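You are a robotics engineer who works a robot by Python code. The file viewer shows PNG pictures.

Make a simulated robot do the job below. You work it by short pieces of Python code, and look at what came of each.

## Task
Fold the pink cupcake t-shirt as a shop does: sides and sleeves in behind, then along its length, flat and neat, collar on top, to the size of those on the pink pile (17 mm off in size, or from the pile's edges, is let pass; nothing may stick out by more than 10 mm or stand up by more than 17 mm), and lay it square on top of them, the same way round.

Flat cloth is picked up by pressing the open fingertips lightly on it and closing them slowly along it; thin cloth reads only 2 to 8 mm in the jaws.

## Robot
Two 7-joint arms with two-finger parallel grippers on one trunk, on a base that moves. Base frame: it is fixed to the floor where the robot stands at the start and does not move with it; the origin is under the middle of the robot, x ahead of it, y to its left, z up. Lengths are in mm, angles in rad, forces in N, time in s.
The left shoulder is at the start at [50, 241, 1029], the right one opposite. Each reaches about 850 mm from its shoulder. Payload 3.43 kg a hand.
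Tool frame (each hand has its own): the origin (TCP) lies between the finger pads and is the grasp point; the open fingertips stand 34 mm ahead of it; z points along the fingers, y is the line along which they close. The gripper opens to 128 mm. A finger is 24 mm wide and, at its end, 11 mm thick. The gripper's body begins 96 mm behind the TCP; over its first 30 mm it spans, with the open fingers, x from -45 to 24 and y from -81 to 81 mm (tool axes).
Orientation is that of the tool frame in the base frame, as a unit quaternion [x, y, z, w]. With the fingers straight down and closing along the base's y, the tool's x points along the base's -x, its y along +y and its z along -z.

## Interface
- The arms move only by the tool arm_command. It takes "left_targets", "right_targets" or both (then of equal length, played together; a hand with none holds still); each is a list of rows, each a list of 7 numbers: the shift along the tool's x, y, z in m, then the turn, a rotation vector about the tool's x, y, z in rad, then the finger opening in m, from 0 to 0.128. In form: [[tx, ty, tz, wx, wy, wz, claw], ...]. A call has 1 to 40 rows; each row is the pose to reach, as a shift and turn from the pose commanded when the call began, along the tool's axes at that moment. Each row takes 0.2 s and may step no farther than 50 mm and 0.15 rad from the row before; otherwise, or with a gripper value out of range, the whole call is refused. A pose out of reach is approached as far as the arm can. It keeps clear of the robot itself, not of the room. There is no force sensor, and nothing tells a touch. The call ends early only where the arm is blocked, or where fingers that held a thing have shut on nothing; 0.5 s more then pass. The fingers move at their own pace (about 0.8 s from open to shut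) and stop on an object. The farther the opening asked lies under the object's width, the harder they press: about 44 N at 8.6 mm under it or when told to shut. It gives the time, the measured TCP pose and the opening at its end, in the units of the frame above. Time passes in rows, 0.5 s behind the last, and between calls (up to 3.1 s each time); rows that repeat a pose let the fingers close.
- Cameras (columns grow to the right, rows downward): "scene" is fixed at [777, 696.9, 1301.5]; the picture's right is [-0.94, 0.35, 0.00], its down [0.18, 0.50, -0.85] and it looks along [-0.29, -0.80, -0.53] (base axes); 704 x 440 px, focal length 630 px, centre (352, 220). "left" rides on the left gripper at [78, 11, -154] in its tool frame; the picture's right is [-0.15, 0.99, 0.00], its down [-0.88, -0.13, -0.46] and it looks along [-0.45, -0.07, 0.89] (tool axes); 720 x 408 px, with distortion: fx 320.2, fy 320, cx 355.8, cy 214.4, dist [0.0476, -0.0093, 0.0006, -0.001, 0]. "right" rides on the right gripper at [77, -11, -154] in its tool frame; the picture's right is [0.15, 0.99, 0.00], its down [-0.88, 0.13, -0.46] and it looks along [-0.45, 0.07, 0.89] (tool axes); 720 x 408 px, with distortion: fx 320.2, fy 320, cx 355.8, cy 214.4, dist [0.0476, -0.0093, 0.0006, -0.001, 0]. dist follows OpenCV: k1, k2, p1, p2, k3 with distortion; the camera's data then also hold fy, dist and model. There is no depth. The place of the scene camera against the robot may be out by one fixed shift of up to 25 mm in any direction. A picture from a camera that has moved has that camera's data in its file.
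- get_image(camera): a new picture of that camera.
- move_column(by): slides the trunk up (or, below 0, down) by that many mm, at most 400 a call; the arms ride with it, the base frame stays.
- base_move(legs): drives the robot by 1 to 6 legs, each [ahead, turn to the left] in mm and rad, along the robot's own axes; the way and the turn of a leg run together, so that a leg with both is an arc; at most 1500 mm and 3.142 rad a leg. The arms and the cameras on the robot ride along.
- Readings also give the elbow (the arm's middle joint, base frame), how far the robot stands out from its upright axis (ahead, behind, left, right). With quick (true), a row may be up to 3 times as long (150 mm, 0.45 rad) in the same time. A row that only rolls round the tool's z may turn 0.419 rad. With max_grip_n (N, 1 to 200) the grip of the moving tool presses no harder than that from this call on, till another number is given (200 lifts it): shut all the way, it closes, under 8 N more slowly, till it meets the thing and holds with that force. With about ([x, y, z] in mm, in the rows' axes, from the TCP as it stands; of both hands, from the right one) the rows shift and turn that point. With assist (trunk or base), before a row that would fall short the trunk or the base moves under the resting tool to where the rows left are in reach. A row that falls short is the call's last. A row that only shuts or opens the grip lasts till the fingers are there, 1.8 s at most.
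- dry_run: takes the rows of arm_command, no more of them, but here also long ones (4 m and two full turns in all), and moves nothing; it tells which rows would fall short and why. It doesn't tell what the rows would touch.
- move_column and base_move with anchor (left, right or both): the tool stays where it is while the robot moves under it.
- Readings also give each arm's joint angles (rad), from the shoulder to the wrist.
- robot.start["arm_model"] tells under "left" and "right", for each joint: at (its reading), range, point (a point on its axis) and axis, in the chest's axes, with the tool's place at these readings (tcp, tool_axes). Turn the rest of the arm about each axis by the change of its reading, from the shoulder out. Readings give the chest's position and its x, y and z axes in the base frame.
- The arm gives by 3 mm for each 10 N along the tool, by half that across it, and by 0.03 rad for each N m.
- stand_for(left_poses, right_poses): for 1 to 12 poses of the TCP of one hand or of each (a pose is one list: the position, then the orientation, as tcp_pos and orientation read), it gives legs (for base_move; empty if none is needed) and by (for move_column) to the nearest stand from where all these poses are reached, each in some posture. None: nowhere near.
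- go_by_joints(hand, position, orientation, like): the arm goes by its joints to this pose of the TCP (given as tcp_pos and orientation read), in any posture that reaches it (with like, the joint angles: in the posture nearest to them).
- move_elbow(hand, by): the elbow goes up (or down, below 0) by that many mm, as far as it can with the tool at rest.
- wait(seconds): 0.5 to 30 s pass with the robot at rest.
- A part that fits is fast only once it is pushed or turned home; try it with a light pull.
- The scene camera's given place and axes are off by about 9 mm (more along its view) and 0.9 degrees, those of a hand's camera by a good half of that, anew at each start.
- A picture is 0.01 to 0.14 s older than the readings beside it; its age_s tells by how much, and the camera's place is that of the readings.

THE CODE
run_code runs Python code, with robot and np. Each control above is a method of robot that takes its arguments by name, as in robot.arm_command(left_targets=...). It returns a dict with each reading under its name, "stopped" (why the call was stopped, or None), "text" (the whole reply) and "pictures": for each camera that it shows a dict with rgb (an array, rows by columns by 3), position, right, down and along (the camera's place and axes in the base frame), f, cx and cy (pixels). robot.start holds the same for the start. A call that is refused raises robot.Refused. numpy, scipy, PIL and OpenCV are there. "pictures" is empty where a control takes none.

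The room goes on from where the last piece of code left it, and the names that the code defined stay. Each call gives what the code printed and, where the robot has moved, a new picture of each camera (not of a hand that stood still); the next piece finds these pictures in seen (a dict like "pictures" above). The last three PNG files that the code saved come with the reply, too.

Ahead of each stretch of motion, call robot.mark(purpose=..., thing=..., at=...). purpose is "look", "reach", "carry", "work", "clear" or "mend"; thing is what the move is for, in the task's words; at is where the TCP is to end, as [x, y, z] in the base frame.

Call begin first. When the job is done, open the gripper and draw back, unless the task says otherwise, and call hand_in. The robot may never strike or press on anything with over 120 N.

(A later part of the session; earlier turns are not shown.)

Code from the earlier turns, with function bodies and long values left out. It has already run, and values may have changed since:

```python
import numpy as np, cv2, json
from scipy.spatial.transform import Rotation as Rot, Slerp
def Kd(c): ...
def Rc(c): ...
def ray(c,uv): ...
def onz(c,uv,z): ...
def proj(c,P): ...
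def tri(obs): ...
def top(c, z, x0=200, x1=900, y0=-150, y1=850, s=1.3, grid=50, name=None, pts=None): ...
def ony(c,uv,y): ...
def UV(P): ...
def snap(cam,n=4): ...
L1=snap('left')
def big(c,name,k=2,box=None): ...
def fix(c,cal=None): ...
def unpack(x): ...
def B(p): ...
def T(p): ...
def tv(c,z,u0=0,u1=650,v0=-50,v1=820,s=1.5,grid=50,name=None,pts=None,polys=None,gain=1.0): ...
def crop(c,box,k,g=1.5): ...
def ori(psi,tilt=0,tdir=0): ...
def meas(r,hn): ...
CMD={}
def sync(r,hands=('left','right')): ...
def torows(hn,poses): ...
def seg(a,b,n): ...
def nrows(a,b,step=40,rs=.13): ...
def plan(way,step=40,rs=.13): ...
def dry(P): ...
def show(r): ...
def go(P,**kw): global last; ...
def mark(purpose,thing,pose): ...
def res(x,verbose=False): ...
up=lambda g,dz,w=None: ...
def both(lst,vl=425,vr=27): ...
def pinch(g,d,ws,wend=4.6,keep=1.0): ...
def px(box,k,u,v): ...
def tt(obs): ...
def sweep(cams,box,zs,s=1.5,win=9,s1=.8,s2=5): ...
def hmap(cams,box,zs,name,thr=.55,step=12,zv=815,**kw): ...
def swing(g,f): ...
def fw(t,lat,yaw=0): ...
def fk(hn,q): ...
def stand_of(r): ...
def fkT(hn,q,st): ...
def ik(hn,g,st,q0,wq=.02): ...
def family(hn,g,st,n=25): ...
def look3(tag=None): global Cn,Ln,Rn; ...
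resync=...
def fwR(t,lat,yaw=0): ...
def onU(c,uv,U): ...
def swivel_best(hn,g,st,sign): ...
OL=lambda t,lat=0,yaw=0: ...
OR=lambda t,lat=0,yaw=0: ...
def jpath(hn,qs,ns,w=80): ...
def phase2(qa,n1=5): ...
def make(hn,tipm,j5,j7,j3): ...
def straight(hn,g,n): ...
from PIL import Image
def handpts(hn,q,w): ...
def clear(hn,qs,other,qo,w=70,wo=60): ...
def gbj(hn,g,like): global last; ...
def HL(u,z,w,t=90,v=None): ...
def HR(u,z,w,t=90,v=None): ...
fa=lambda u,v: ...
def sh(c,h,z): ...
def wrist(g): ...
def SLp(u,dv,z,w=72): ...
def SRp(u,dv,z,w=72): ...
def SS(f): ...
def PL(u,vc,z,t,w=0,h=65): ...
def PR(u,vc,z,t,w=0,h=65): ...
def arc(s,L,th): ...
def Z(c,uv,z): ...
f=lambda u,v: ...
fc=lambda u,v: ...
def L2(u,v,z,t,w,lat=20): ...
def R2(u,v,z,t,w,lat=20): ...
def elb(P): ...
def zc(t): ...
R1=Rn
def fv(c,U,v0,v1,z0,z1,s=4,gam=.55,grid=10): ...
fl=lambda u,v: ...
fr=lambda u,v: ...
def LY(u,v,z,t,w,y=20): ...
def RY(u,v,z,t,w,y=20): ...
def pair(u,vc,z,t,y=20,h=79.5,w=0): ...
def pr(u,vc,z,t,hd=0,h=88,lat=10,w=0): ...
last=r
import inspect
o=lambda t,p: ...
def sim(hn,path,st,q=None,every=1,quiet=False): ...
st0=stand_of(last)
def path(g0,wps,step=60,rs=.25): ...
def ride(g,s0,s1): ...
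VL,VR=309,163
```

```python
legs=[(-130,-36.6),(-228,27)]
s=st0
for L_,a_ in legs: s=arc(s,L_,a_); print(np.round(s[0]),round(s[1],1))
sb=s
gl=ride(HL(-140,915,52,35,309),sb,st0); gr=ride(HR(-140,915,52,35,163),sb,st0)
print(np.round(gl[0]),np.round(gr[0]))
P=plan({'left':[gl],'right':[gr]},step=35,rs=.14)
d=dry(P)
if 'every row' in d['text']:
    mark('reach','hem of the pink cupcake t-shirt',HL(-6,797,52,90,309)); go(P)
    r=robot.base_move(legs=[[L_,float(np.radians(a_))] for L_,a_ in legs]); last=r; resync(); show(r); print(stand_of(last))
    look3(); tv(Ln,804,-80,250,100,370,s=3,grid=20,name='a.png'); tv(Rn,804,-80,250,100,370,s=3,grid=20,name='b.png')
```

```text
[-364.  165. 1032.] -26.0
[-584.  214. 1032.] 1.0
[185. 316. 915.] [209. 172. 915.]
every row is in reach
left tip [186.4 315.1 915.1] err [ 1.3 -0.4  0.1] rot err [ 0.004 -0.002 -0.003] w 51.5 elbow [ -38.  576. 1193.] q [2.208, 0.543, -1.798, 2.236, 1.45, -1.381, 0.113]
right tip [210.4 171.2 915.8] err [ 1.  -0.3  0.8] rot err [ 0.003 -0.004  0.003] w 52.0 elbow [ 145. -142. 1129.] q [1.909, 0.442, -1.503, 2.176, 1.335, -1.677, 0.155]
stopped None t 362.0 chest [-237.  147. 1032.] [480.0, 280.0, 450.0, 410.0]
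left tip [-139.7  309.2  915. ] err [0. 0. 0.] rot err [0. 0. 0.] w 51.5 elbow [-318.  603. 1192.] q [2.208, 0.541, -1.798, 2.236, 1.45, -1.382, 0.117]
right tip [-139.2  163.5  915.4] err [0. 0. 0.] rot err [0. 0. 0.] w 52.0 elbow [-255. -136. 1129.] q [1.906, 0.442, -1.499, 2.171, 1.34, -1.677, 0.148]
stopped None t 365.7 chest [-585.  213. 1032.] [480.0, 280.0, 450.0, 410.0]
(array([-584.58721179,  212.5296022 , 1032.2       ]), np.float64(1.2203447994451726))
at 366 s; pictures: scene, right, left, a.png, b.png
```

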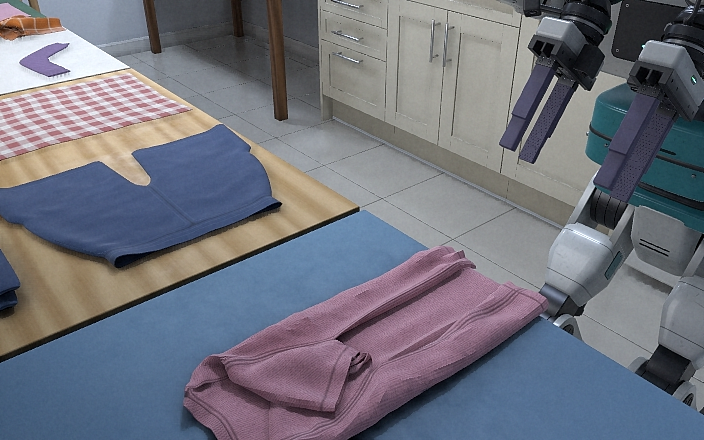

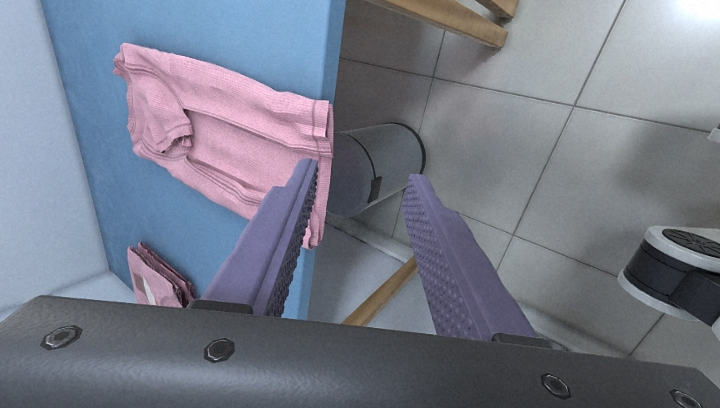

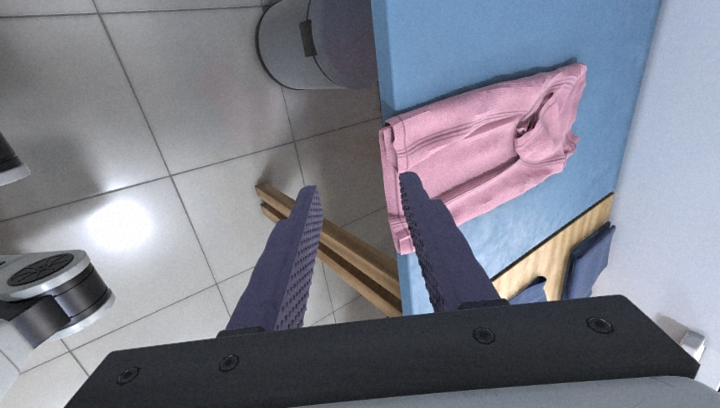

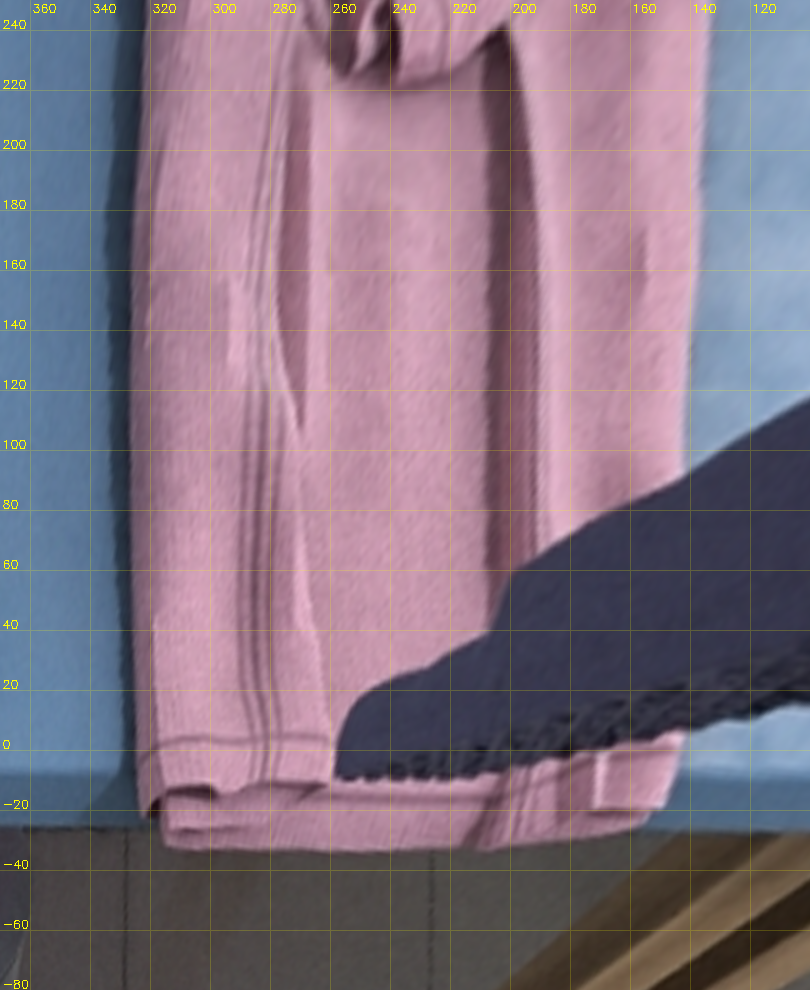

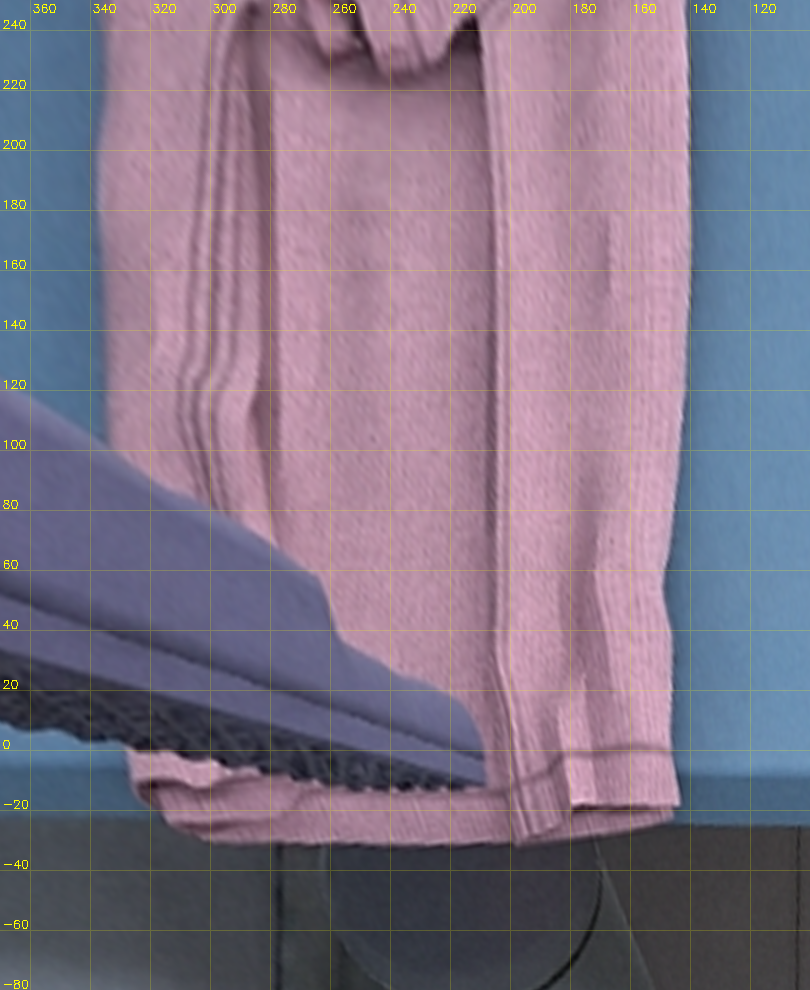

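```python
VL,VR=309,162
def both(wps,**kw): return plan({'left':[HL(u,z,w,t,VL) for u,z,w,t in wps],'right':[HR(u,z,w,t,VR) for u,z,w,t in wps]},**kw)
P=both([(-85,835,52,68),(-52,797,52,90)],step=30,rs=.13)
d=dry(P)
if 'every row' in d['text']:
    mark('reach','hem of the pink cupcake t-shirt',P['left'][-1]); go(P)
    look3(); Image.fromarray(np.vstack([fv(Ln,-20,120,350,750,850),fv(Rn,-20,120,350,750,850)])).save('a.png')
    big(Ln,'b.png',4,(280,60,560,300)); big(Rn,'c.png',4,(180,60,460,300))
```

```text
every row is in reach
left tip [-52.5 309.1 796.8] err [-0.5  0.1 -0.2] rot err [-0.001 -0.006 -0.001] w 51.5 elbow [-234.  500. 1010.] q [1.548, 0.164, -2.471, 2.04, -0.175, -1.939, 0.833]
right tip [-52.6 162.2 797.2] err [-0.6  0.2  0.2] rot err [ 0.001 -0.004  0.005] w 52.0 elbow [-223.  -47.  989.] q [1.477, 0.129, -2.363, 1.988, -0.161, -1.974, 0.738]
stopped None t 367.7 chest [-585.  213. 1032.] [540.0, 280.0, 340.0, 330.0]
at 368 s; pictures: scene, right, left, a.png, b.png, c.png
```

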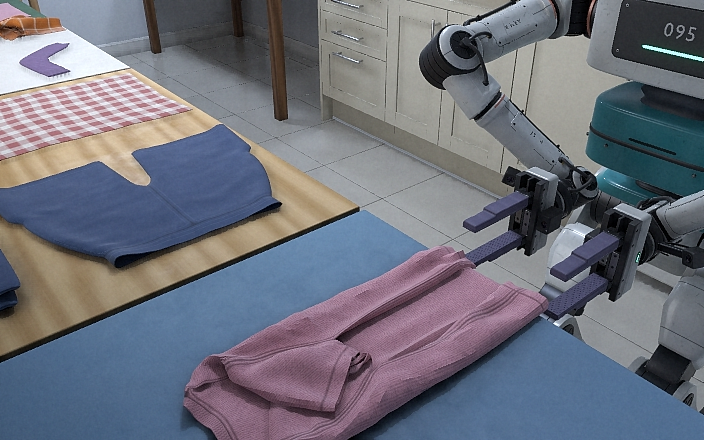

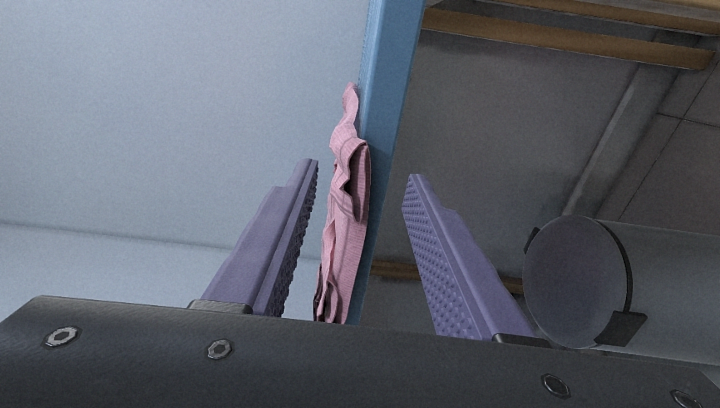

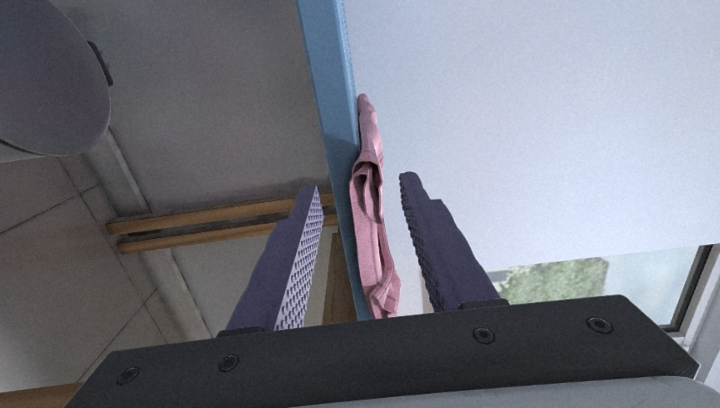

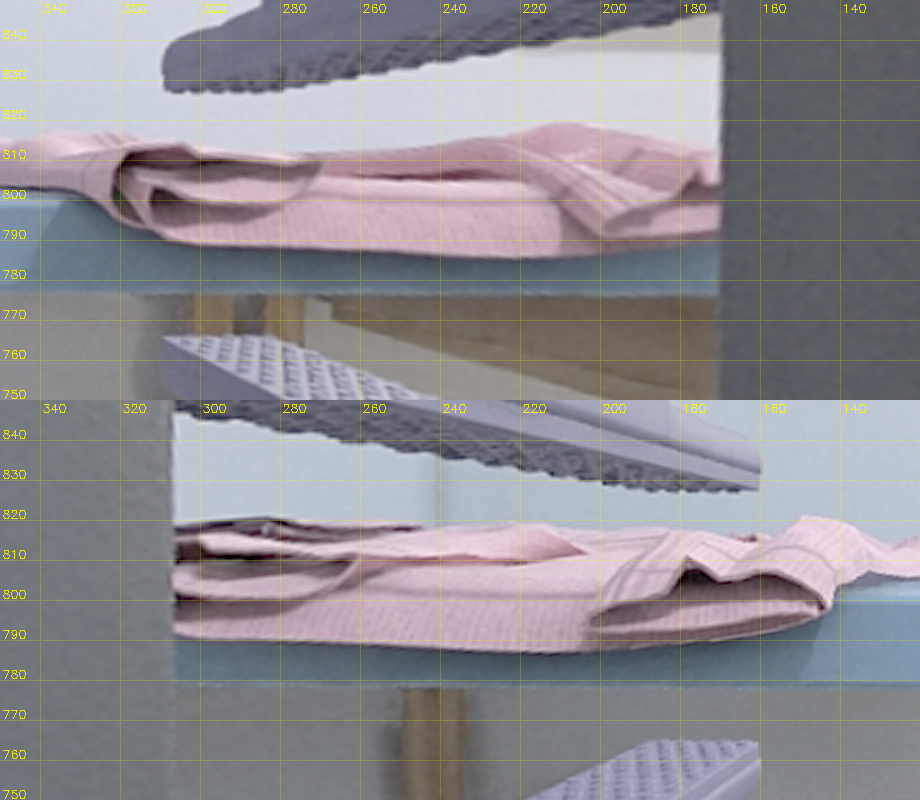

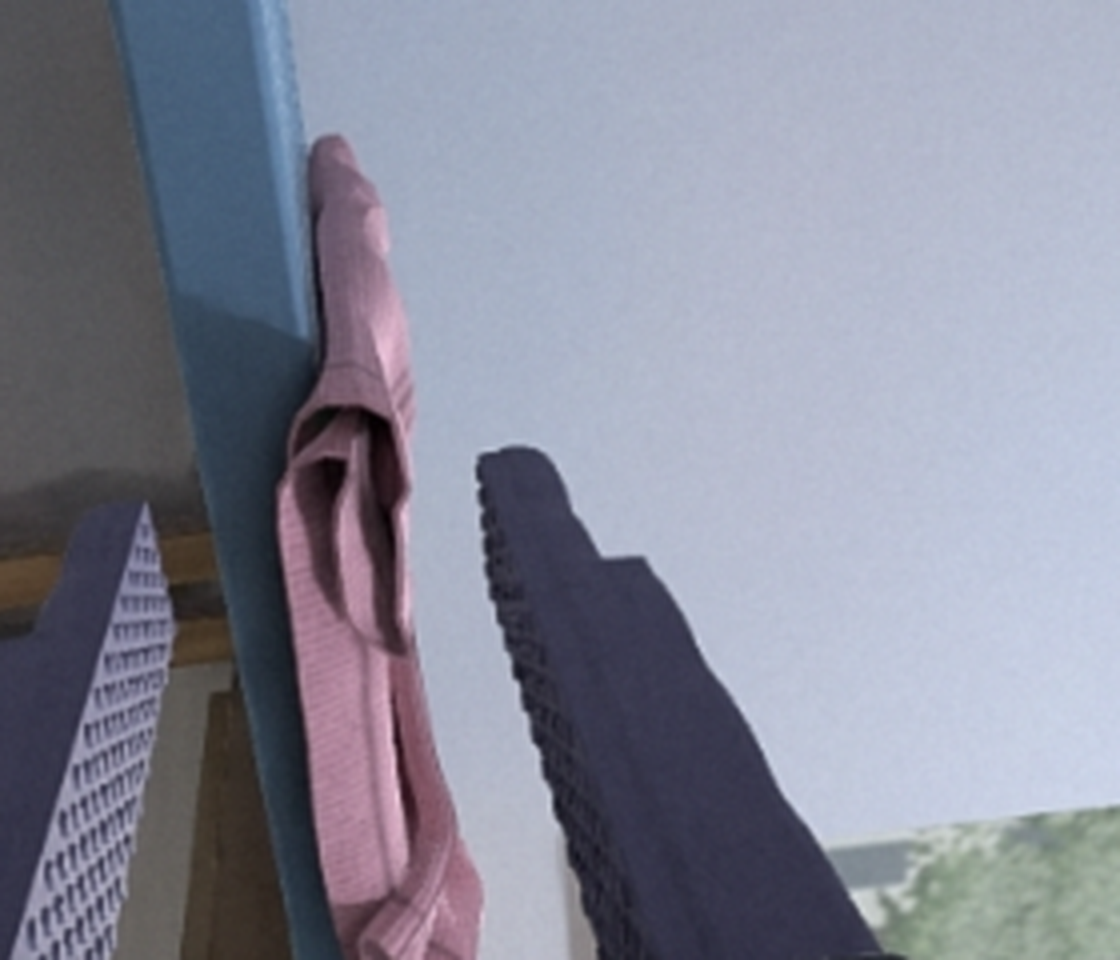

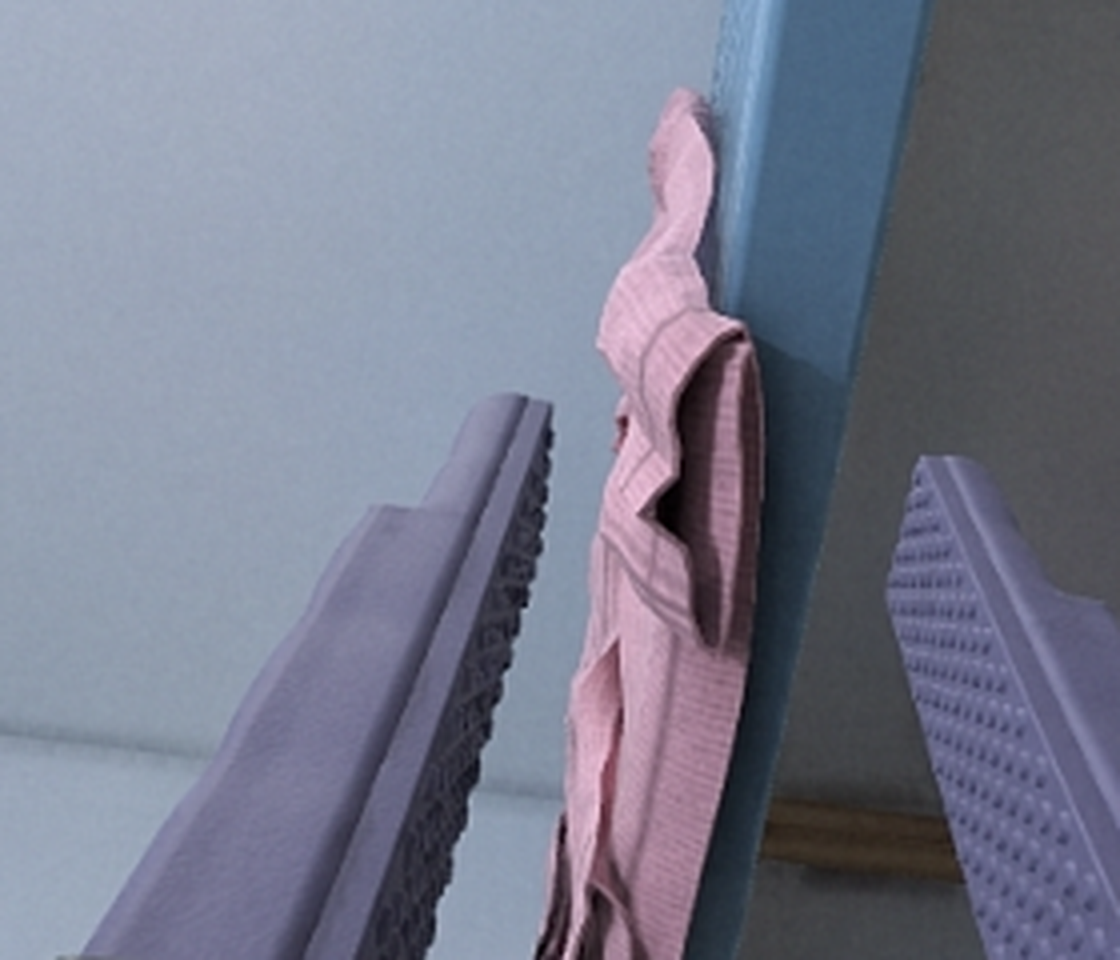

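```python
VL,VR=307.5,160.5
P=both([(-6.5,797,52,90),(-7.5,812,52,90),(-11,824,52,90),(-6,828,52,90),(-5,840,52,90),(8,840,52,90)],step=[18,8,7,7,7,7])
for u,z,w in [(10,836,40),(12,832,28),(14,829,16),(16,828,0),(16,828,0),(16,828,0)]:
    P['left'].append(HL(u,z,w,90,VL));P['right'].append(HR(u,z,w,90,VR))
d=dry(P)
if 'every row' in d['text']:
    mark('reach','hem of the pink cupcake t-shirt',P['left'][-1]); go(P)
    look3(); big(Cn,'a.png',4,(380,200,660,360))
    big(Ln,'b.png',4,(240,60,520,300)); big(Rn,'c.png',4,(220,60,500,300))
```

```text
every row is in reach
left tip [ 15.6 307.6 827.9] err [-0.4  0.1 -0.1] rot err [-0.003 -0.     0.   ] w 3.7 elbow [-257.  568.  976.] q [1.412, 0.41, -2.107, 1.925, -0.356, -1.627, 0.497]
right tip [ 15.4 160.5 827.8] err [-0.6 -0.  -0.2] rot err [ 0.002 -0.    -0.001] w 3.6 elbow [-237. -107.  964.] q [1.372, 0.337, -2.056, 1.885, -0.323, -1.691, 0.452]
stopped None t 371.6 chest [-585.  213. 1032.] [600.0, 280.0, 420.0, 390.0]
at 372 s; pictures: scene, right, left, a.png, b.png, c.png
```

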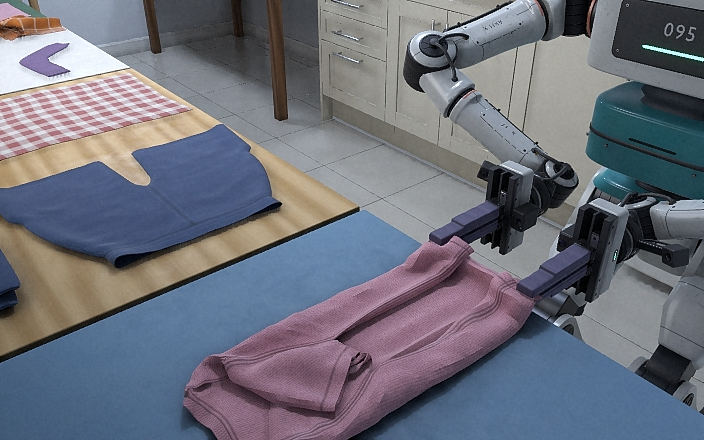

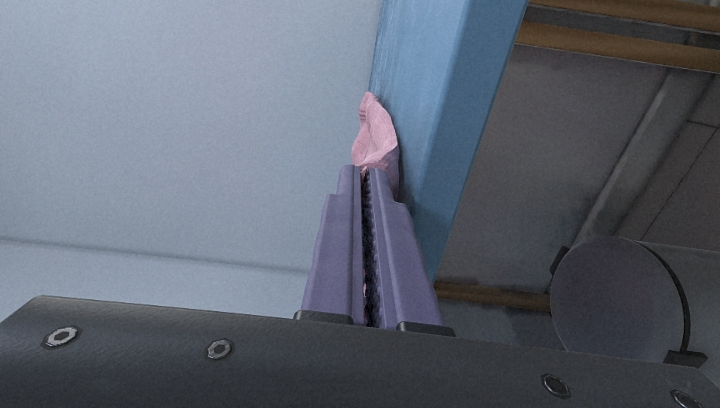

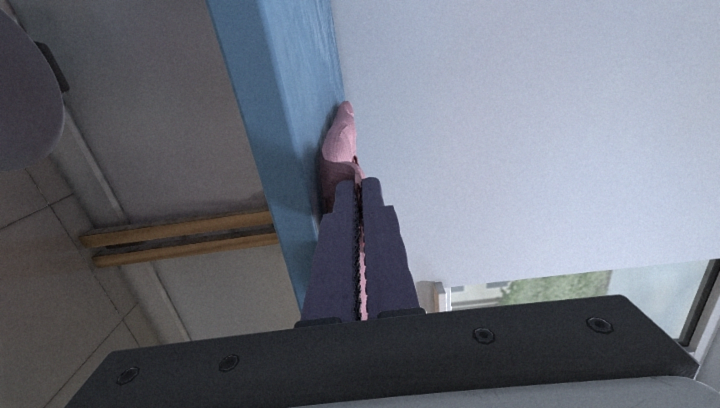

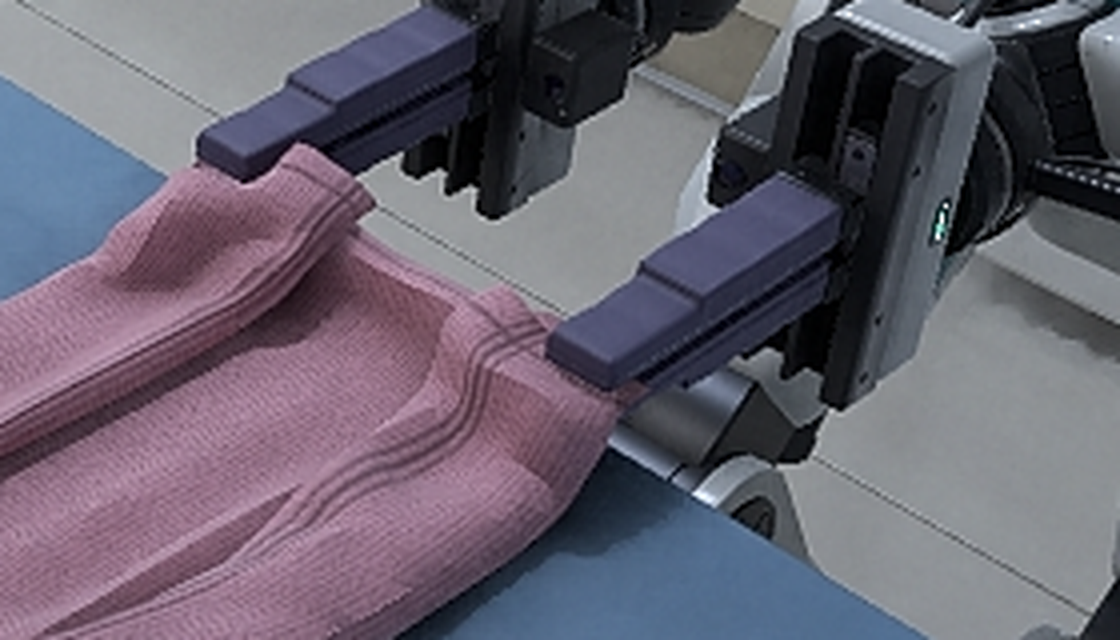

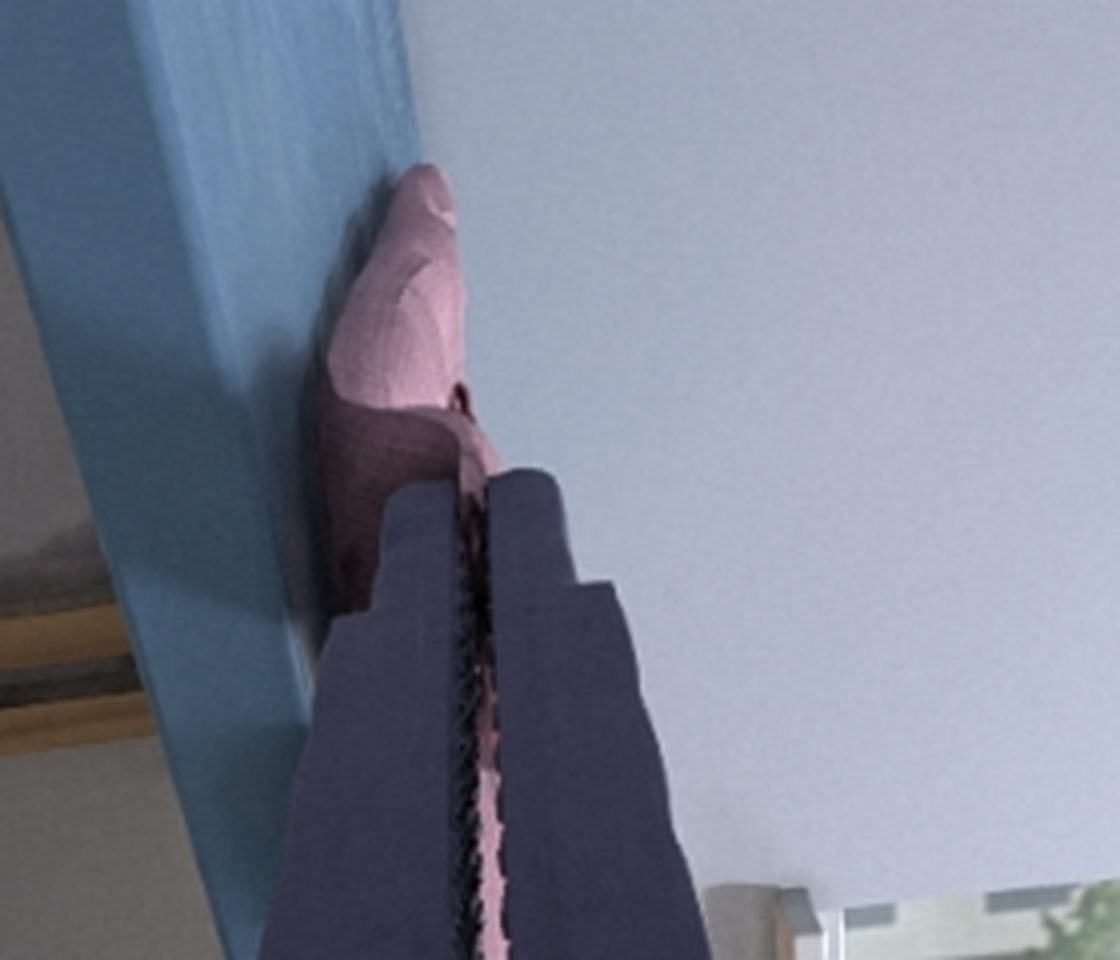

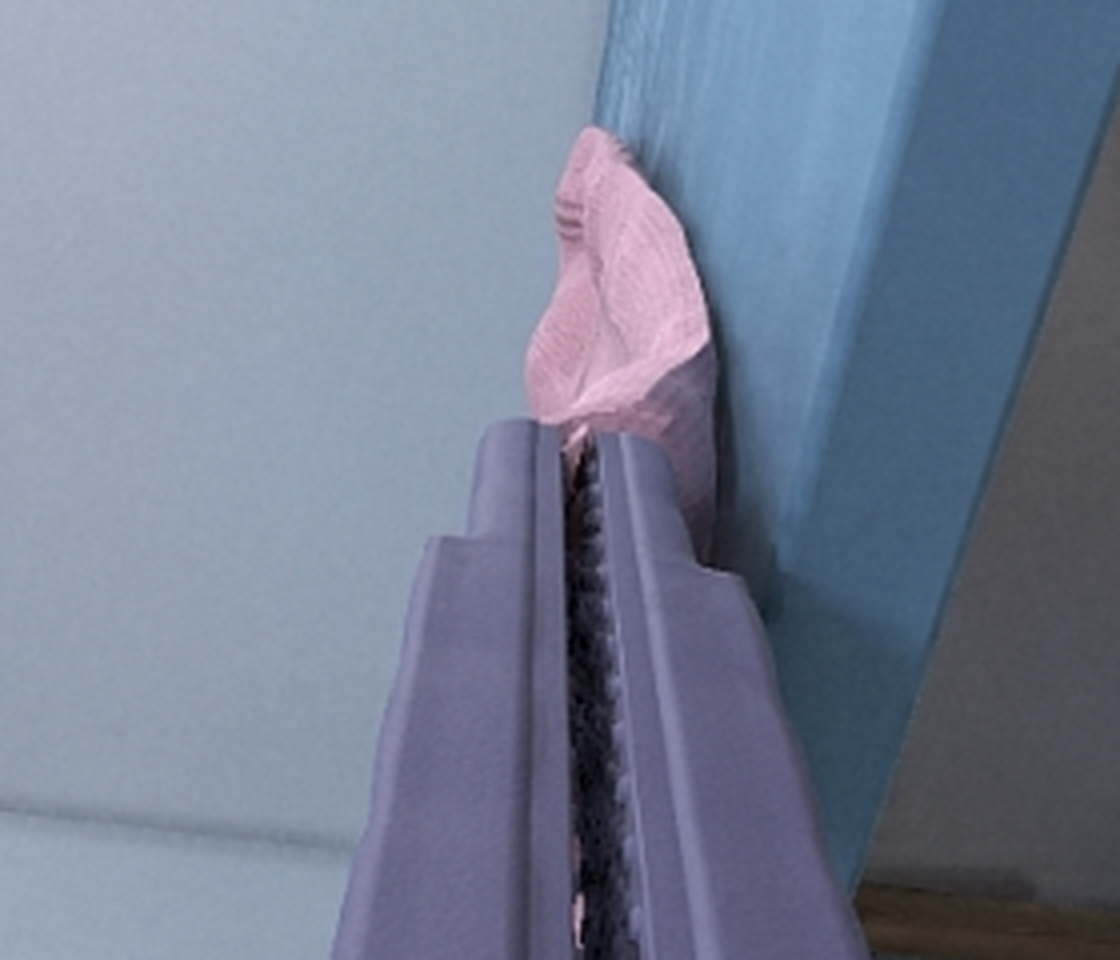

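```python
P=both([(22,845,0,86),(42,875,0,76),(75,913,0,60),(108,943,0,46),(134,961,0,36)],step=18,rs=.1)
d=dry(P)
if 'every row' in d['text']:
    mark('work','hem of the pink cupcake t-shirt',HL(364,825,0,-4,VL)); r=go(P)
    if not r['stopped'] and min(r['left_opening'],r['right_opening'])>2 if 'left_opening' in r else True:
        r=robot.base_move(legs=[[356,0]],anchor='both'); last=r; resync(); show(r); print(stand_of(last))
    look3(); big(Cn,'a.png',3,(150,60,610,440))
```

```text
every row is in reach
left tip [133.4 307.5 961.1] err [-0.6 -0.   0.1] rot err [ 0.002 -0.007 -0.006] w 3.7 elbow [-247.  504. 1121.] q [1.866, 0.204, -1.602, 1.005, 1.349, -1.299, -0.761]
right tip [133.9 160.3 960.6] err [-0.1 -0.2 -0.4] rot err [ 0.002 -0.002  0.003] w 3.6 elbow [-229.  -50. 1105.] q [1.805, 0.155, -1.473, 0.974, 1.218, -1.388, -0.721]
stopped None t 375.1 chest [-585.  213. 1032.] [730.0, 280.0, 350.0, 340.0]
left tip [139.5 308.  960.7] err [0. 0. 0.] rot err [0. 0. 0.] w 3.7 elbow [  49.  601. 1192.] q [2.162, 0.506, -1.428, 2.372, 1.635, -1.667, 0.274]
right tip [139.5 161.2 960.4] err [0. 0. 0.] rot err [0. 0. 0.] w 3.6 elbow [  98. -115. 1160.] q [1.998, 0.396, -1.288, 2.334, 1.587, -1.855, 0.36]
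stopped None t 383.0 chest [-223.  220. 1032.] [390.0, 280.0, 430.0, 410.0]
(array([-223.30799328,  220.48863947, 1032.5       ]), np.float64(1.2874025212598155))
at 383 s; pictures: scene, right, left, a.png
```

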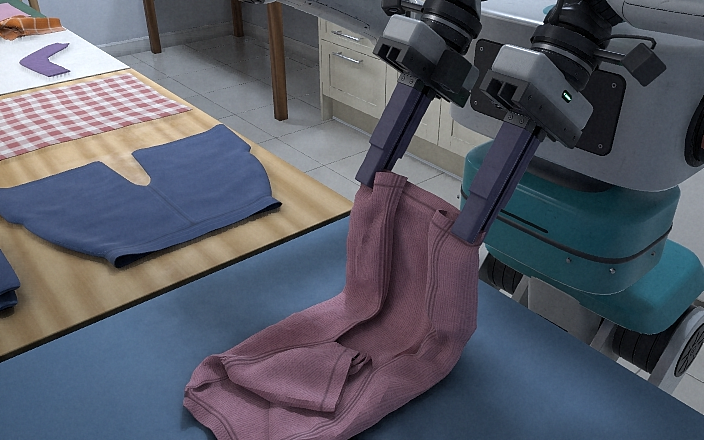

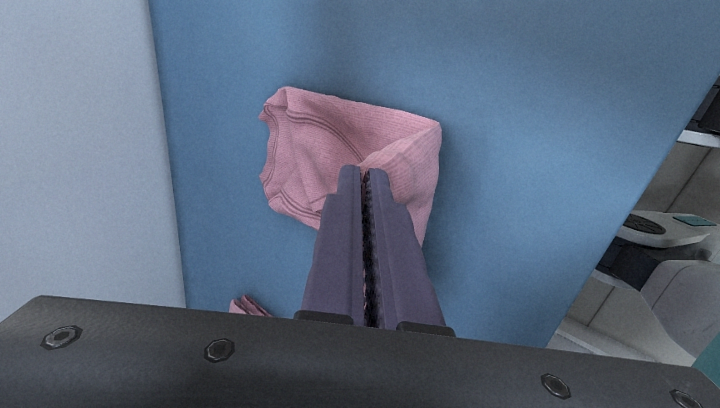

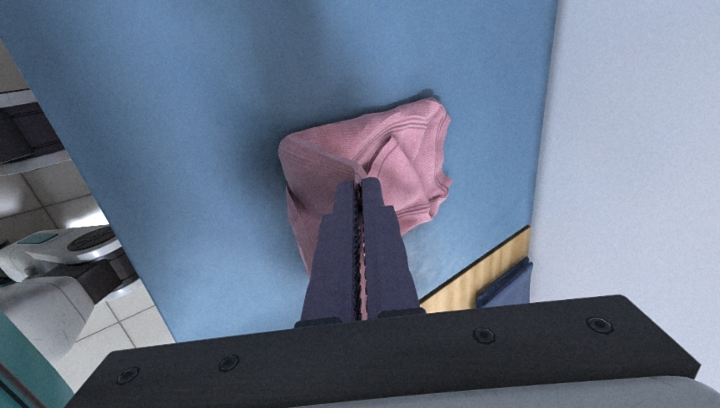

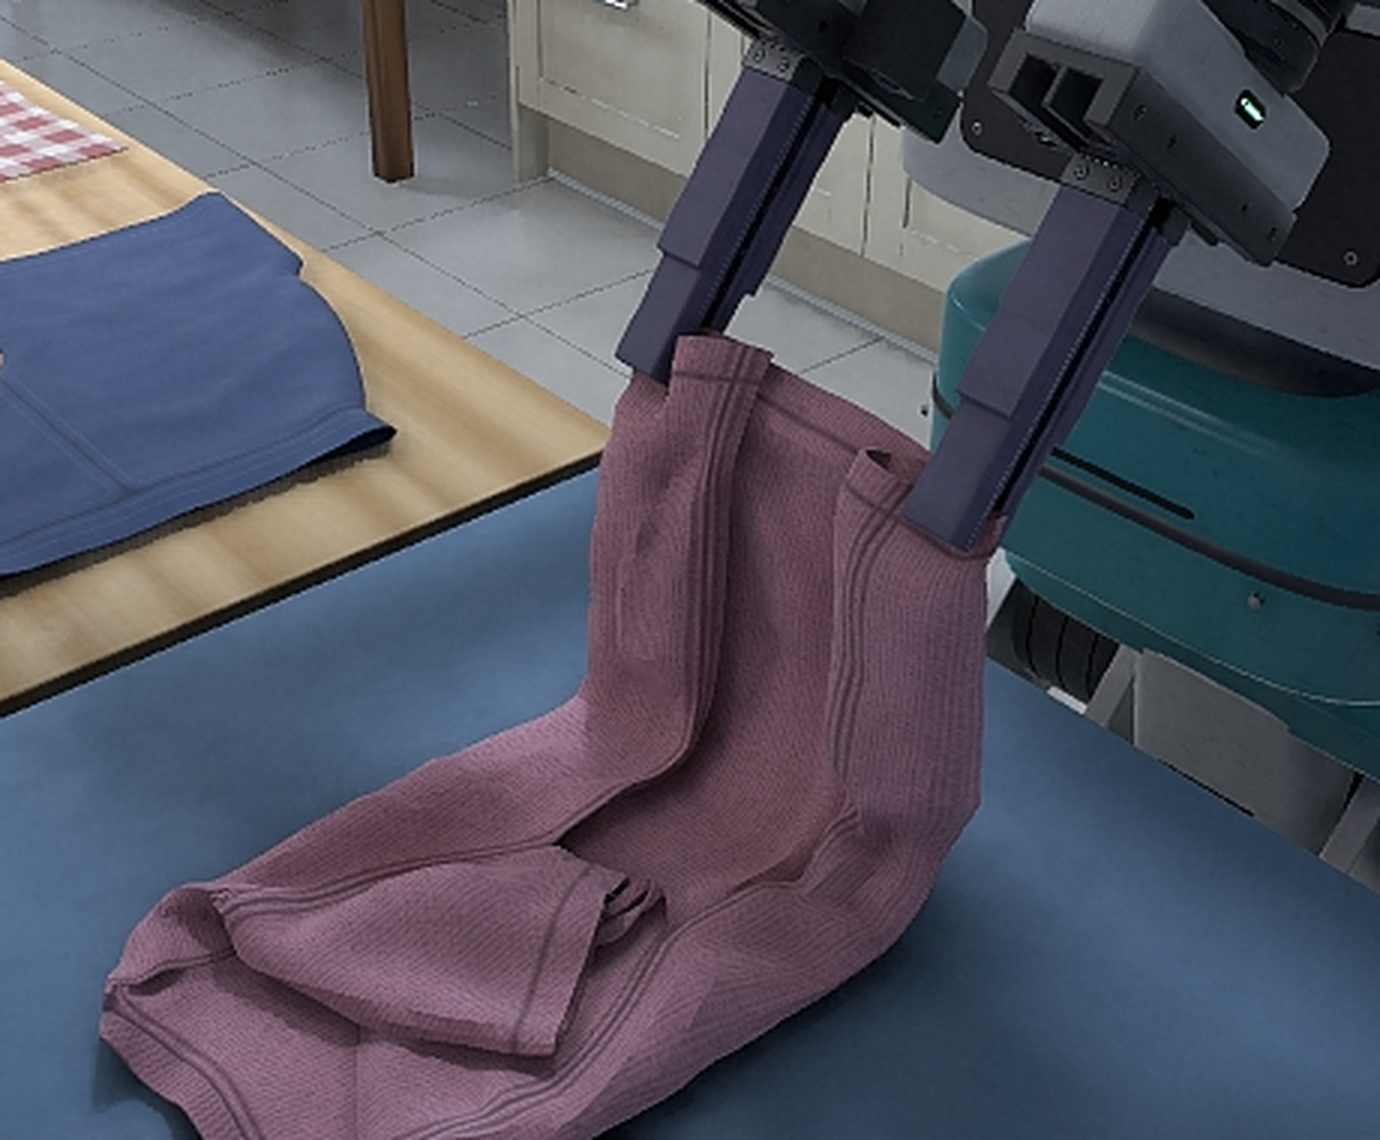

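```python
pc=B(np.array([[360,638,830.]]))
cands=[]
for k,v in list(globals().items()):
    if isinstance(v,dict) and 'rgb' in v and 'position' in v:
        try:
            uv=proj(fix(v),B(np.array([[252,638,830.],[470,638,830.]])))
            al=np.dot(pc[0]-np.array(v['position']),v['along'])
            if al>0 and 0<uv[0,0]<720 and 0<uv[0,1]<300: cands.append((k,np.round(T(v['position'])).tolist(),np.round(uv).tolist()))
        except Exception as e: pass
for c in cands: print(c)
```

```text
('Ls', [77.0, 326.0, 1238.0], [[678.0, 59.0], [690.0, 213.0]])
('L1', [219.0, 454.0, 1238.0], [[522.0, 60.0], [507.0, 226.0]])
('R1', [304.0, 427.0, 998.0], [[481.0, 292.0], [240.0, 180.0]])
at 383 s; pictures: none, as the robot has not moved
```

```python
tv(L1,828,220,500,510,770,s=3.5,grid=20,name='a.png',gain=1.2); big(L1,'b.png',5,(420,20,620,260)); big(R1,'c.png',4,(200,130,540,330))
```

```text
at 383 s; pictures: a.png, b.png, c.png
```

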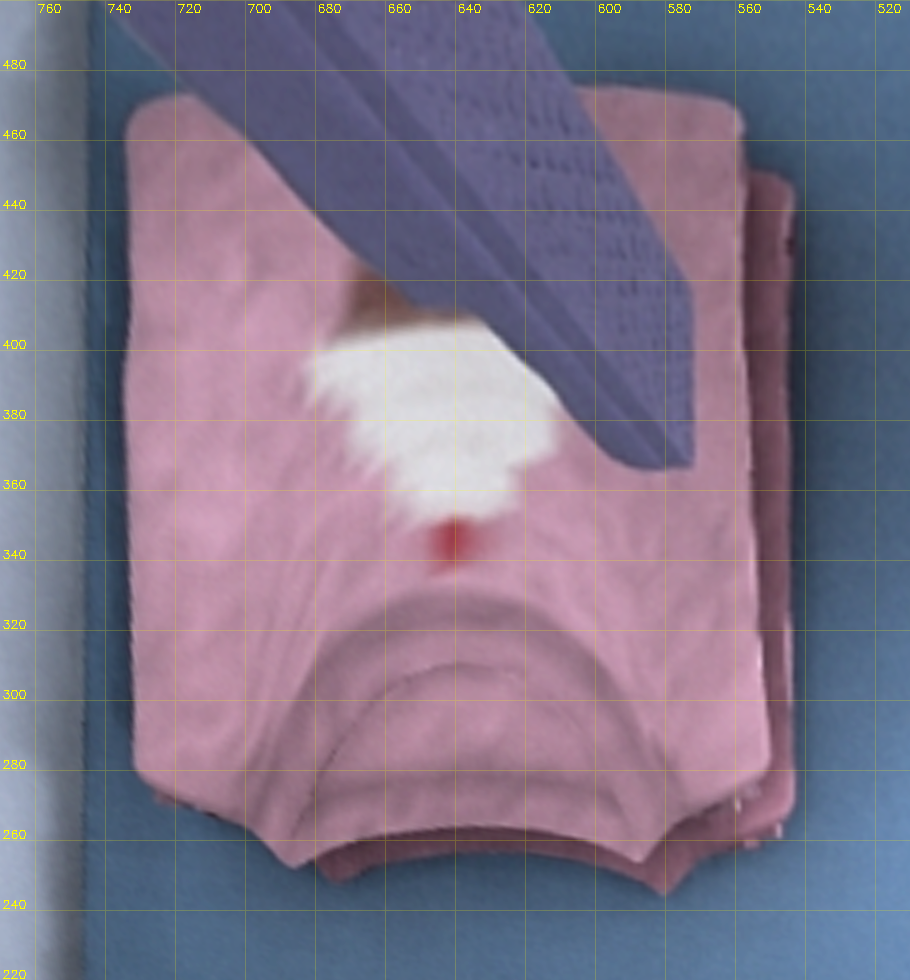

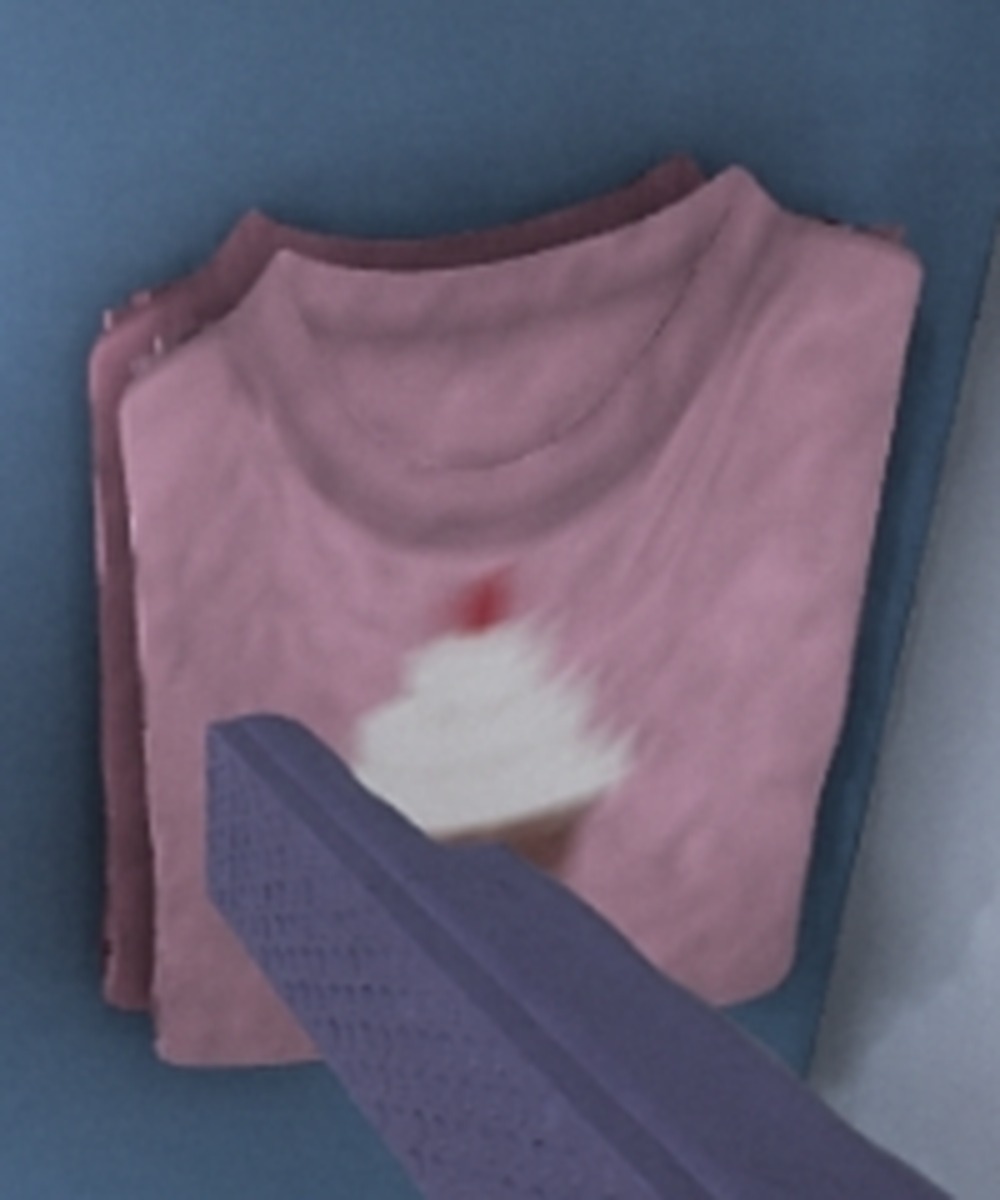

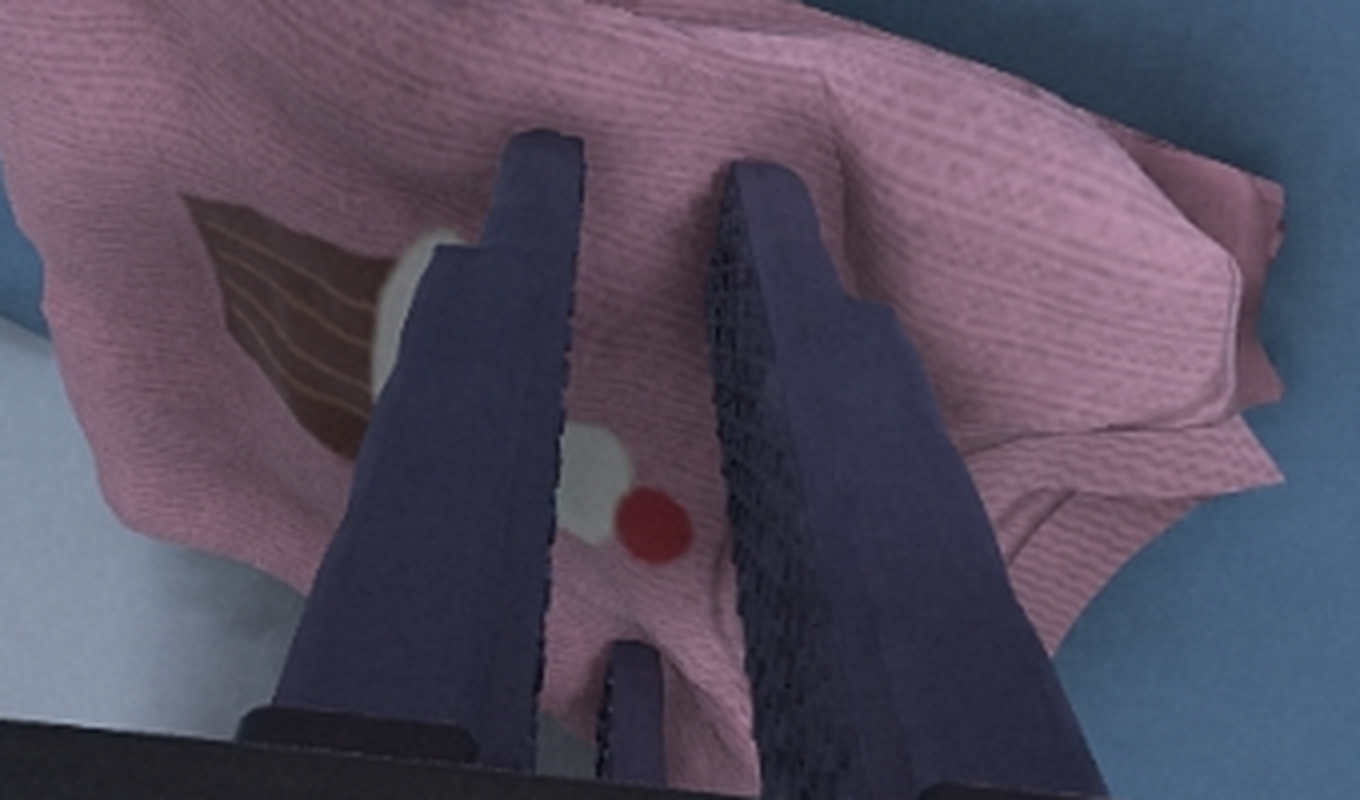

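```python
P=both([(180,980,0,22),(229,976,0,9),(276,949,0,2),(317,908,0,-2),(342,875,0,-3),(360,827,0,-5)],step=18,rs=.1)
d=dry(P)
if 'every row' in d['text']:
    mark('work','hem of the pink cupcake t-shirt',P['left'][-1]); r=go(P)
    look3(); big(Cn,'a.png',4,(150,250,480,440)); tv(Ln,812,150,450,110,360,s=3.2,grid=20,name='b.png'); tv(Rn,812,150,450,110,360,s=3.2,grid=20,name='c.png')
```

```text
every row is in reach
left tip [360.  308.1 827.8] err [0.  0.6 0.8] rot err [-0.    -0.004 -0.002] w 3.7 elbow [ 129.  467. 1070.] q [1.695, 0.056, -1.595, 0.702, 1.716, -1.723, -0.941]
right tip [359.3 159.9 826.9] err [-0.7 -0.6 -0.1] rot err [-0.001 -0.002 -0.002] w 3.6 elbow [ 140.  -16. 1072.] q [1.703, 0.073, -1.618, 0.742, 1.742, -1.71, -0.871]
stopped None t 388.5 chest [-224.  220. 1032.] [670.0, 280.0, 300.0, 310.0]
at 393 s; pictures: scene, right, left, a.png, b.png, c.png
```

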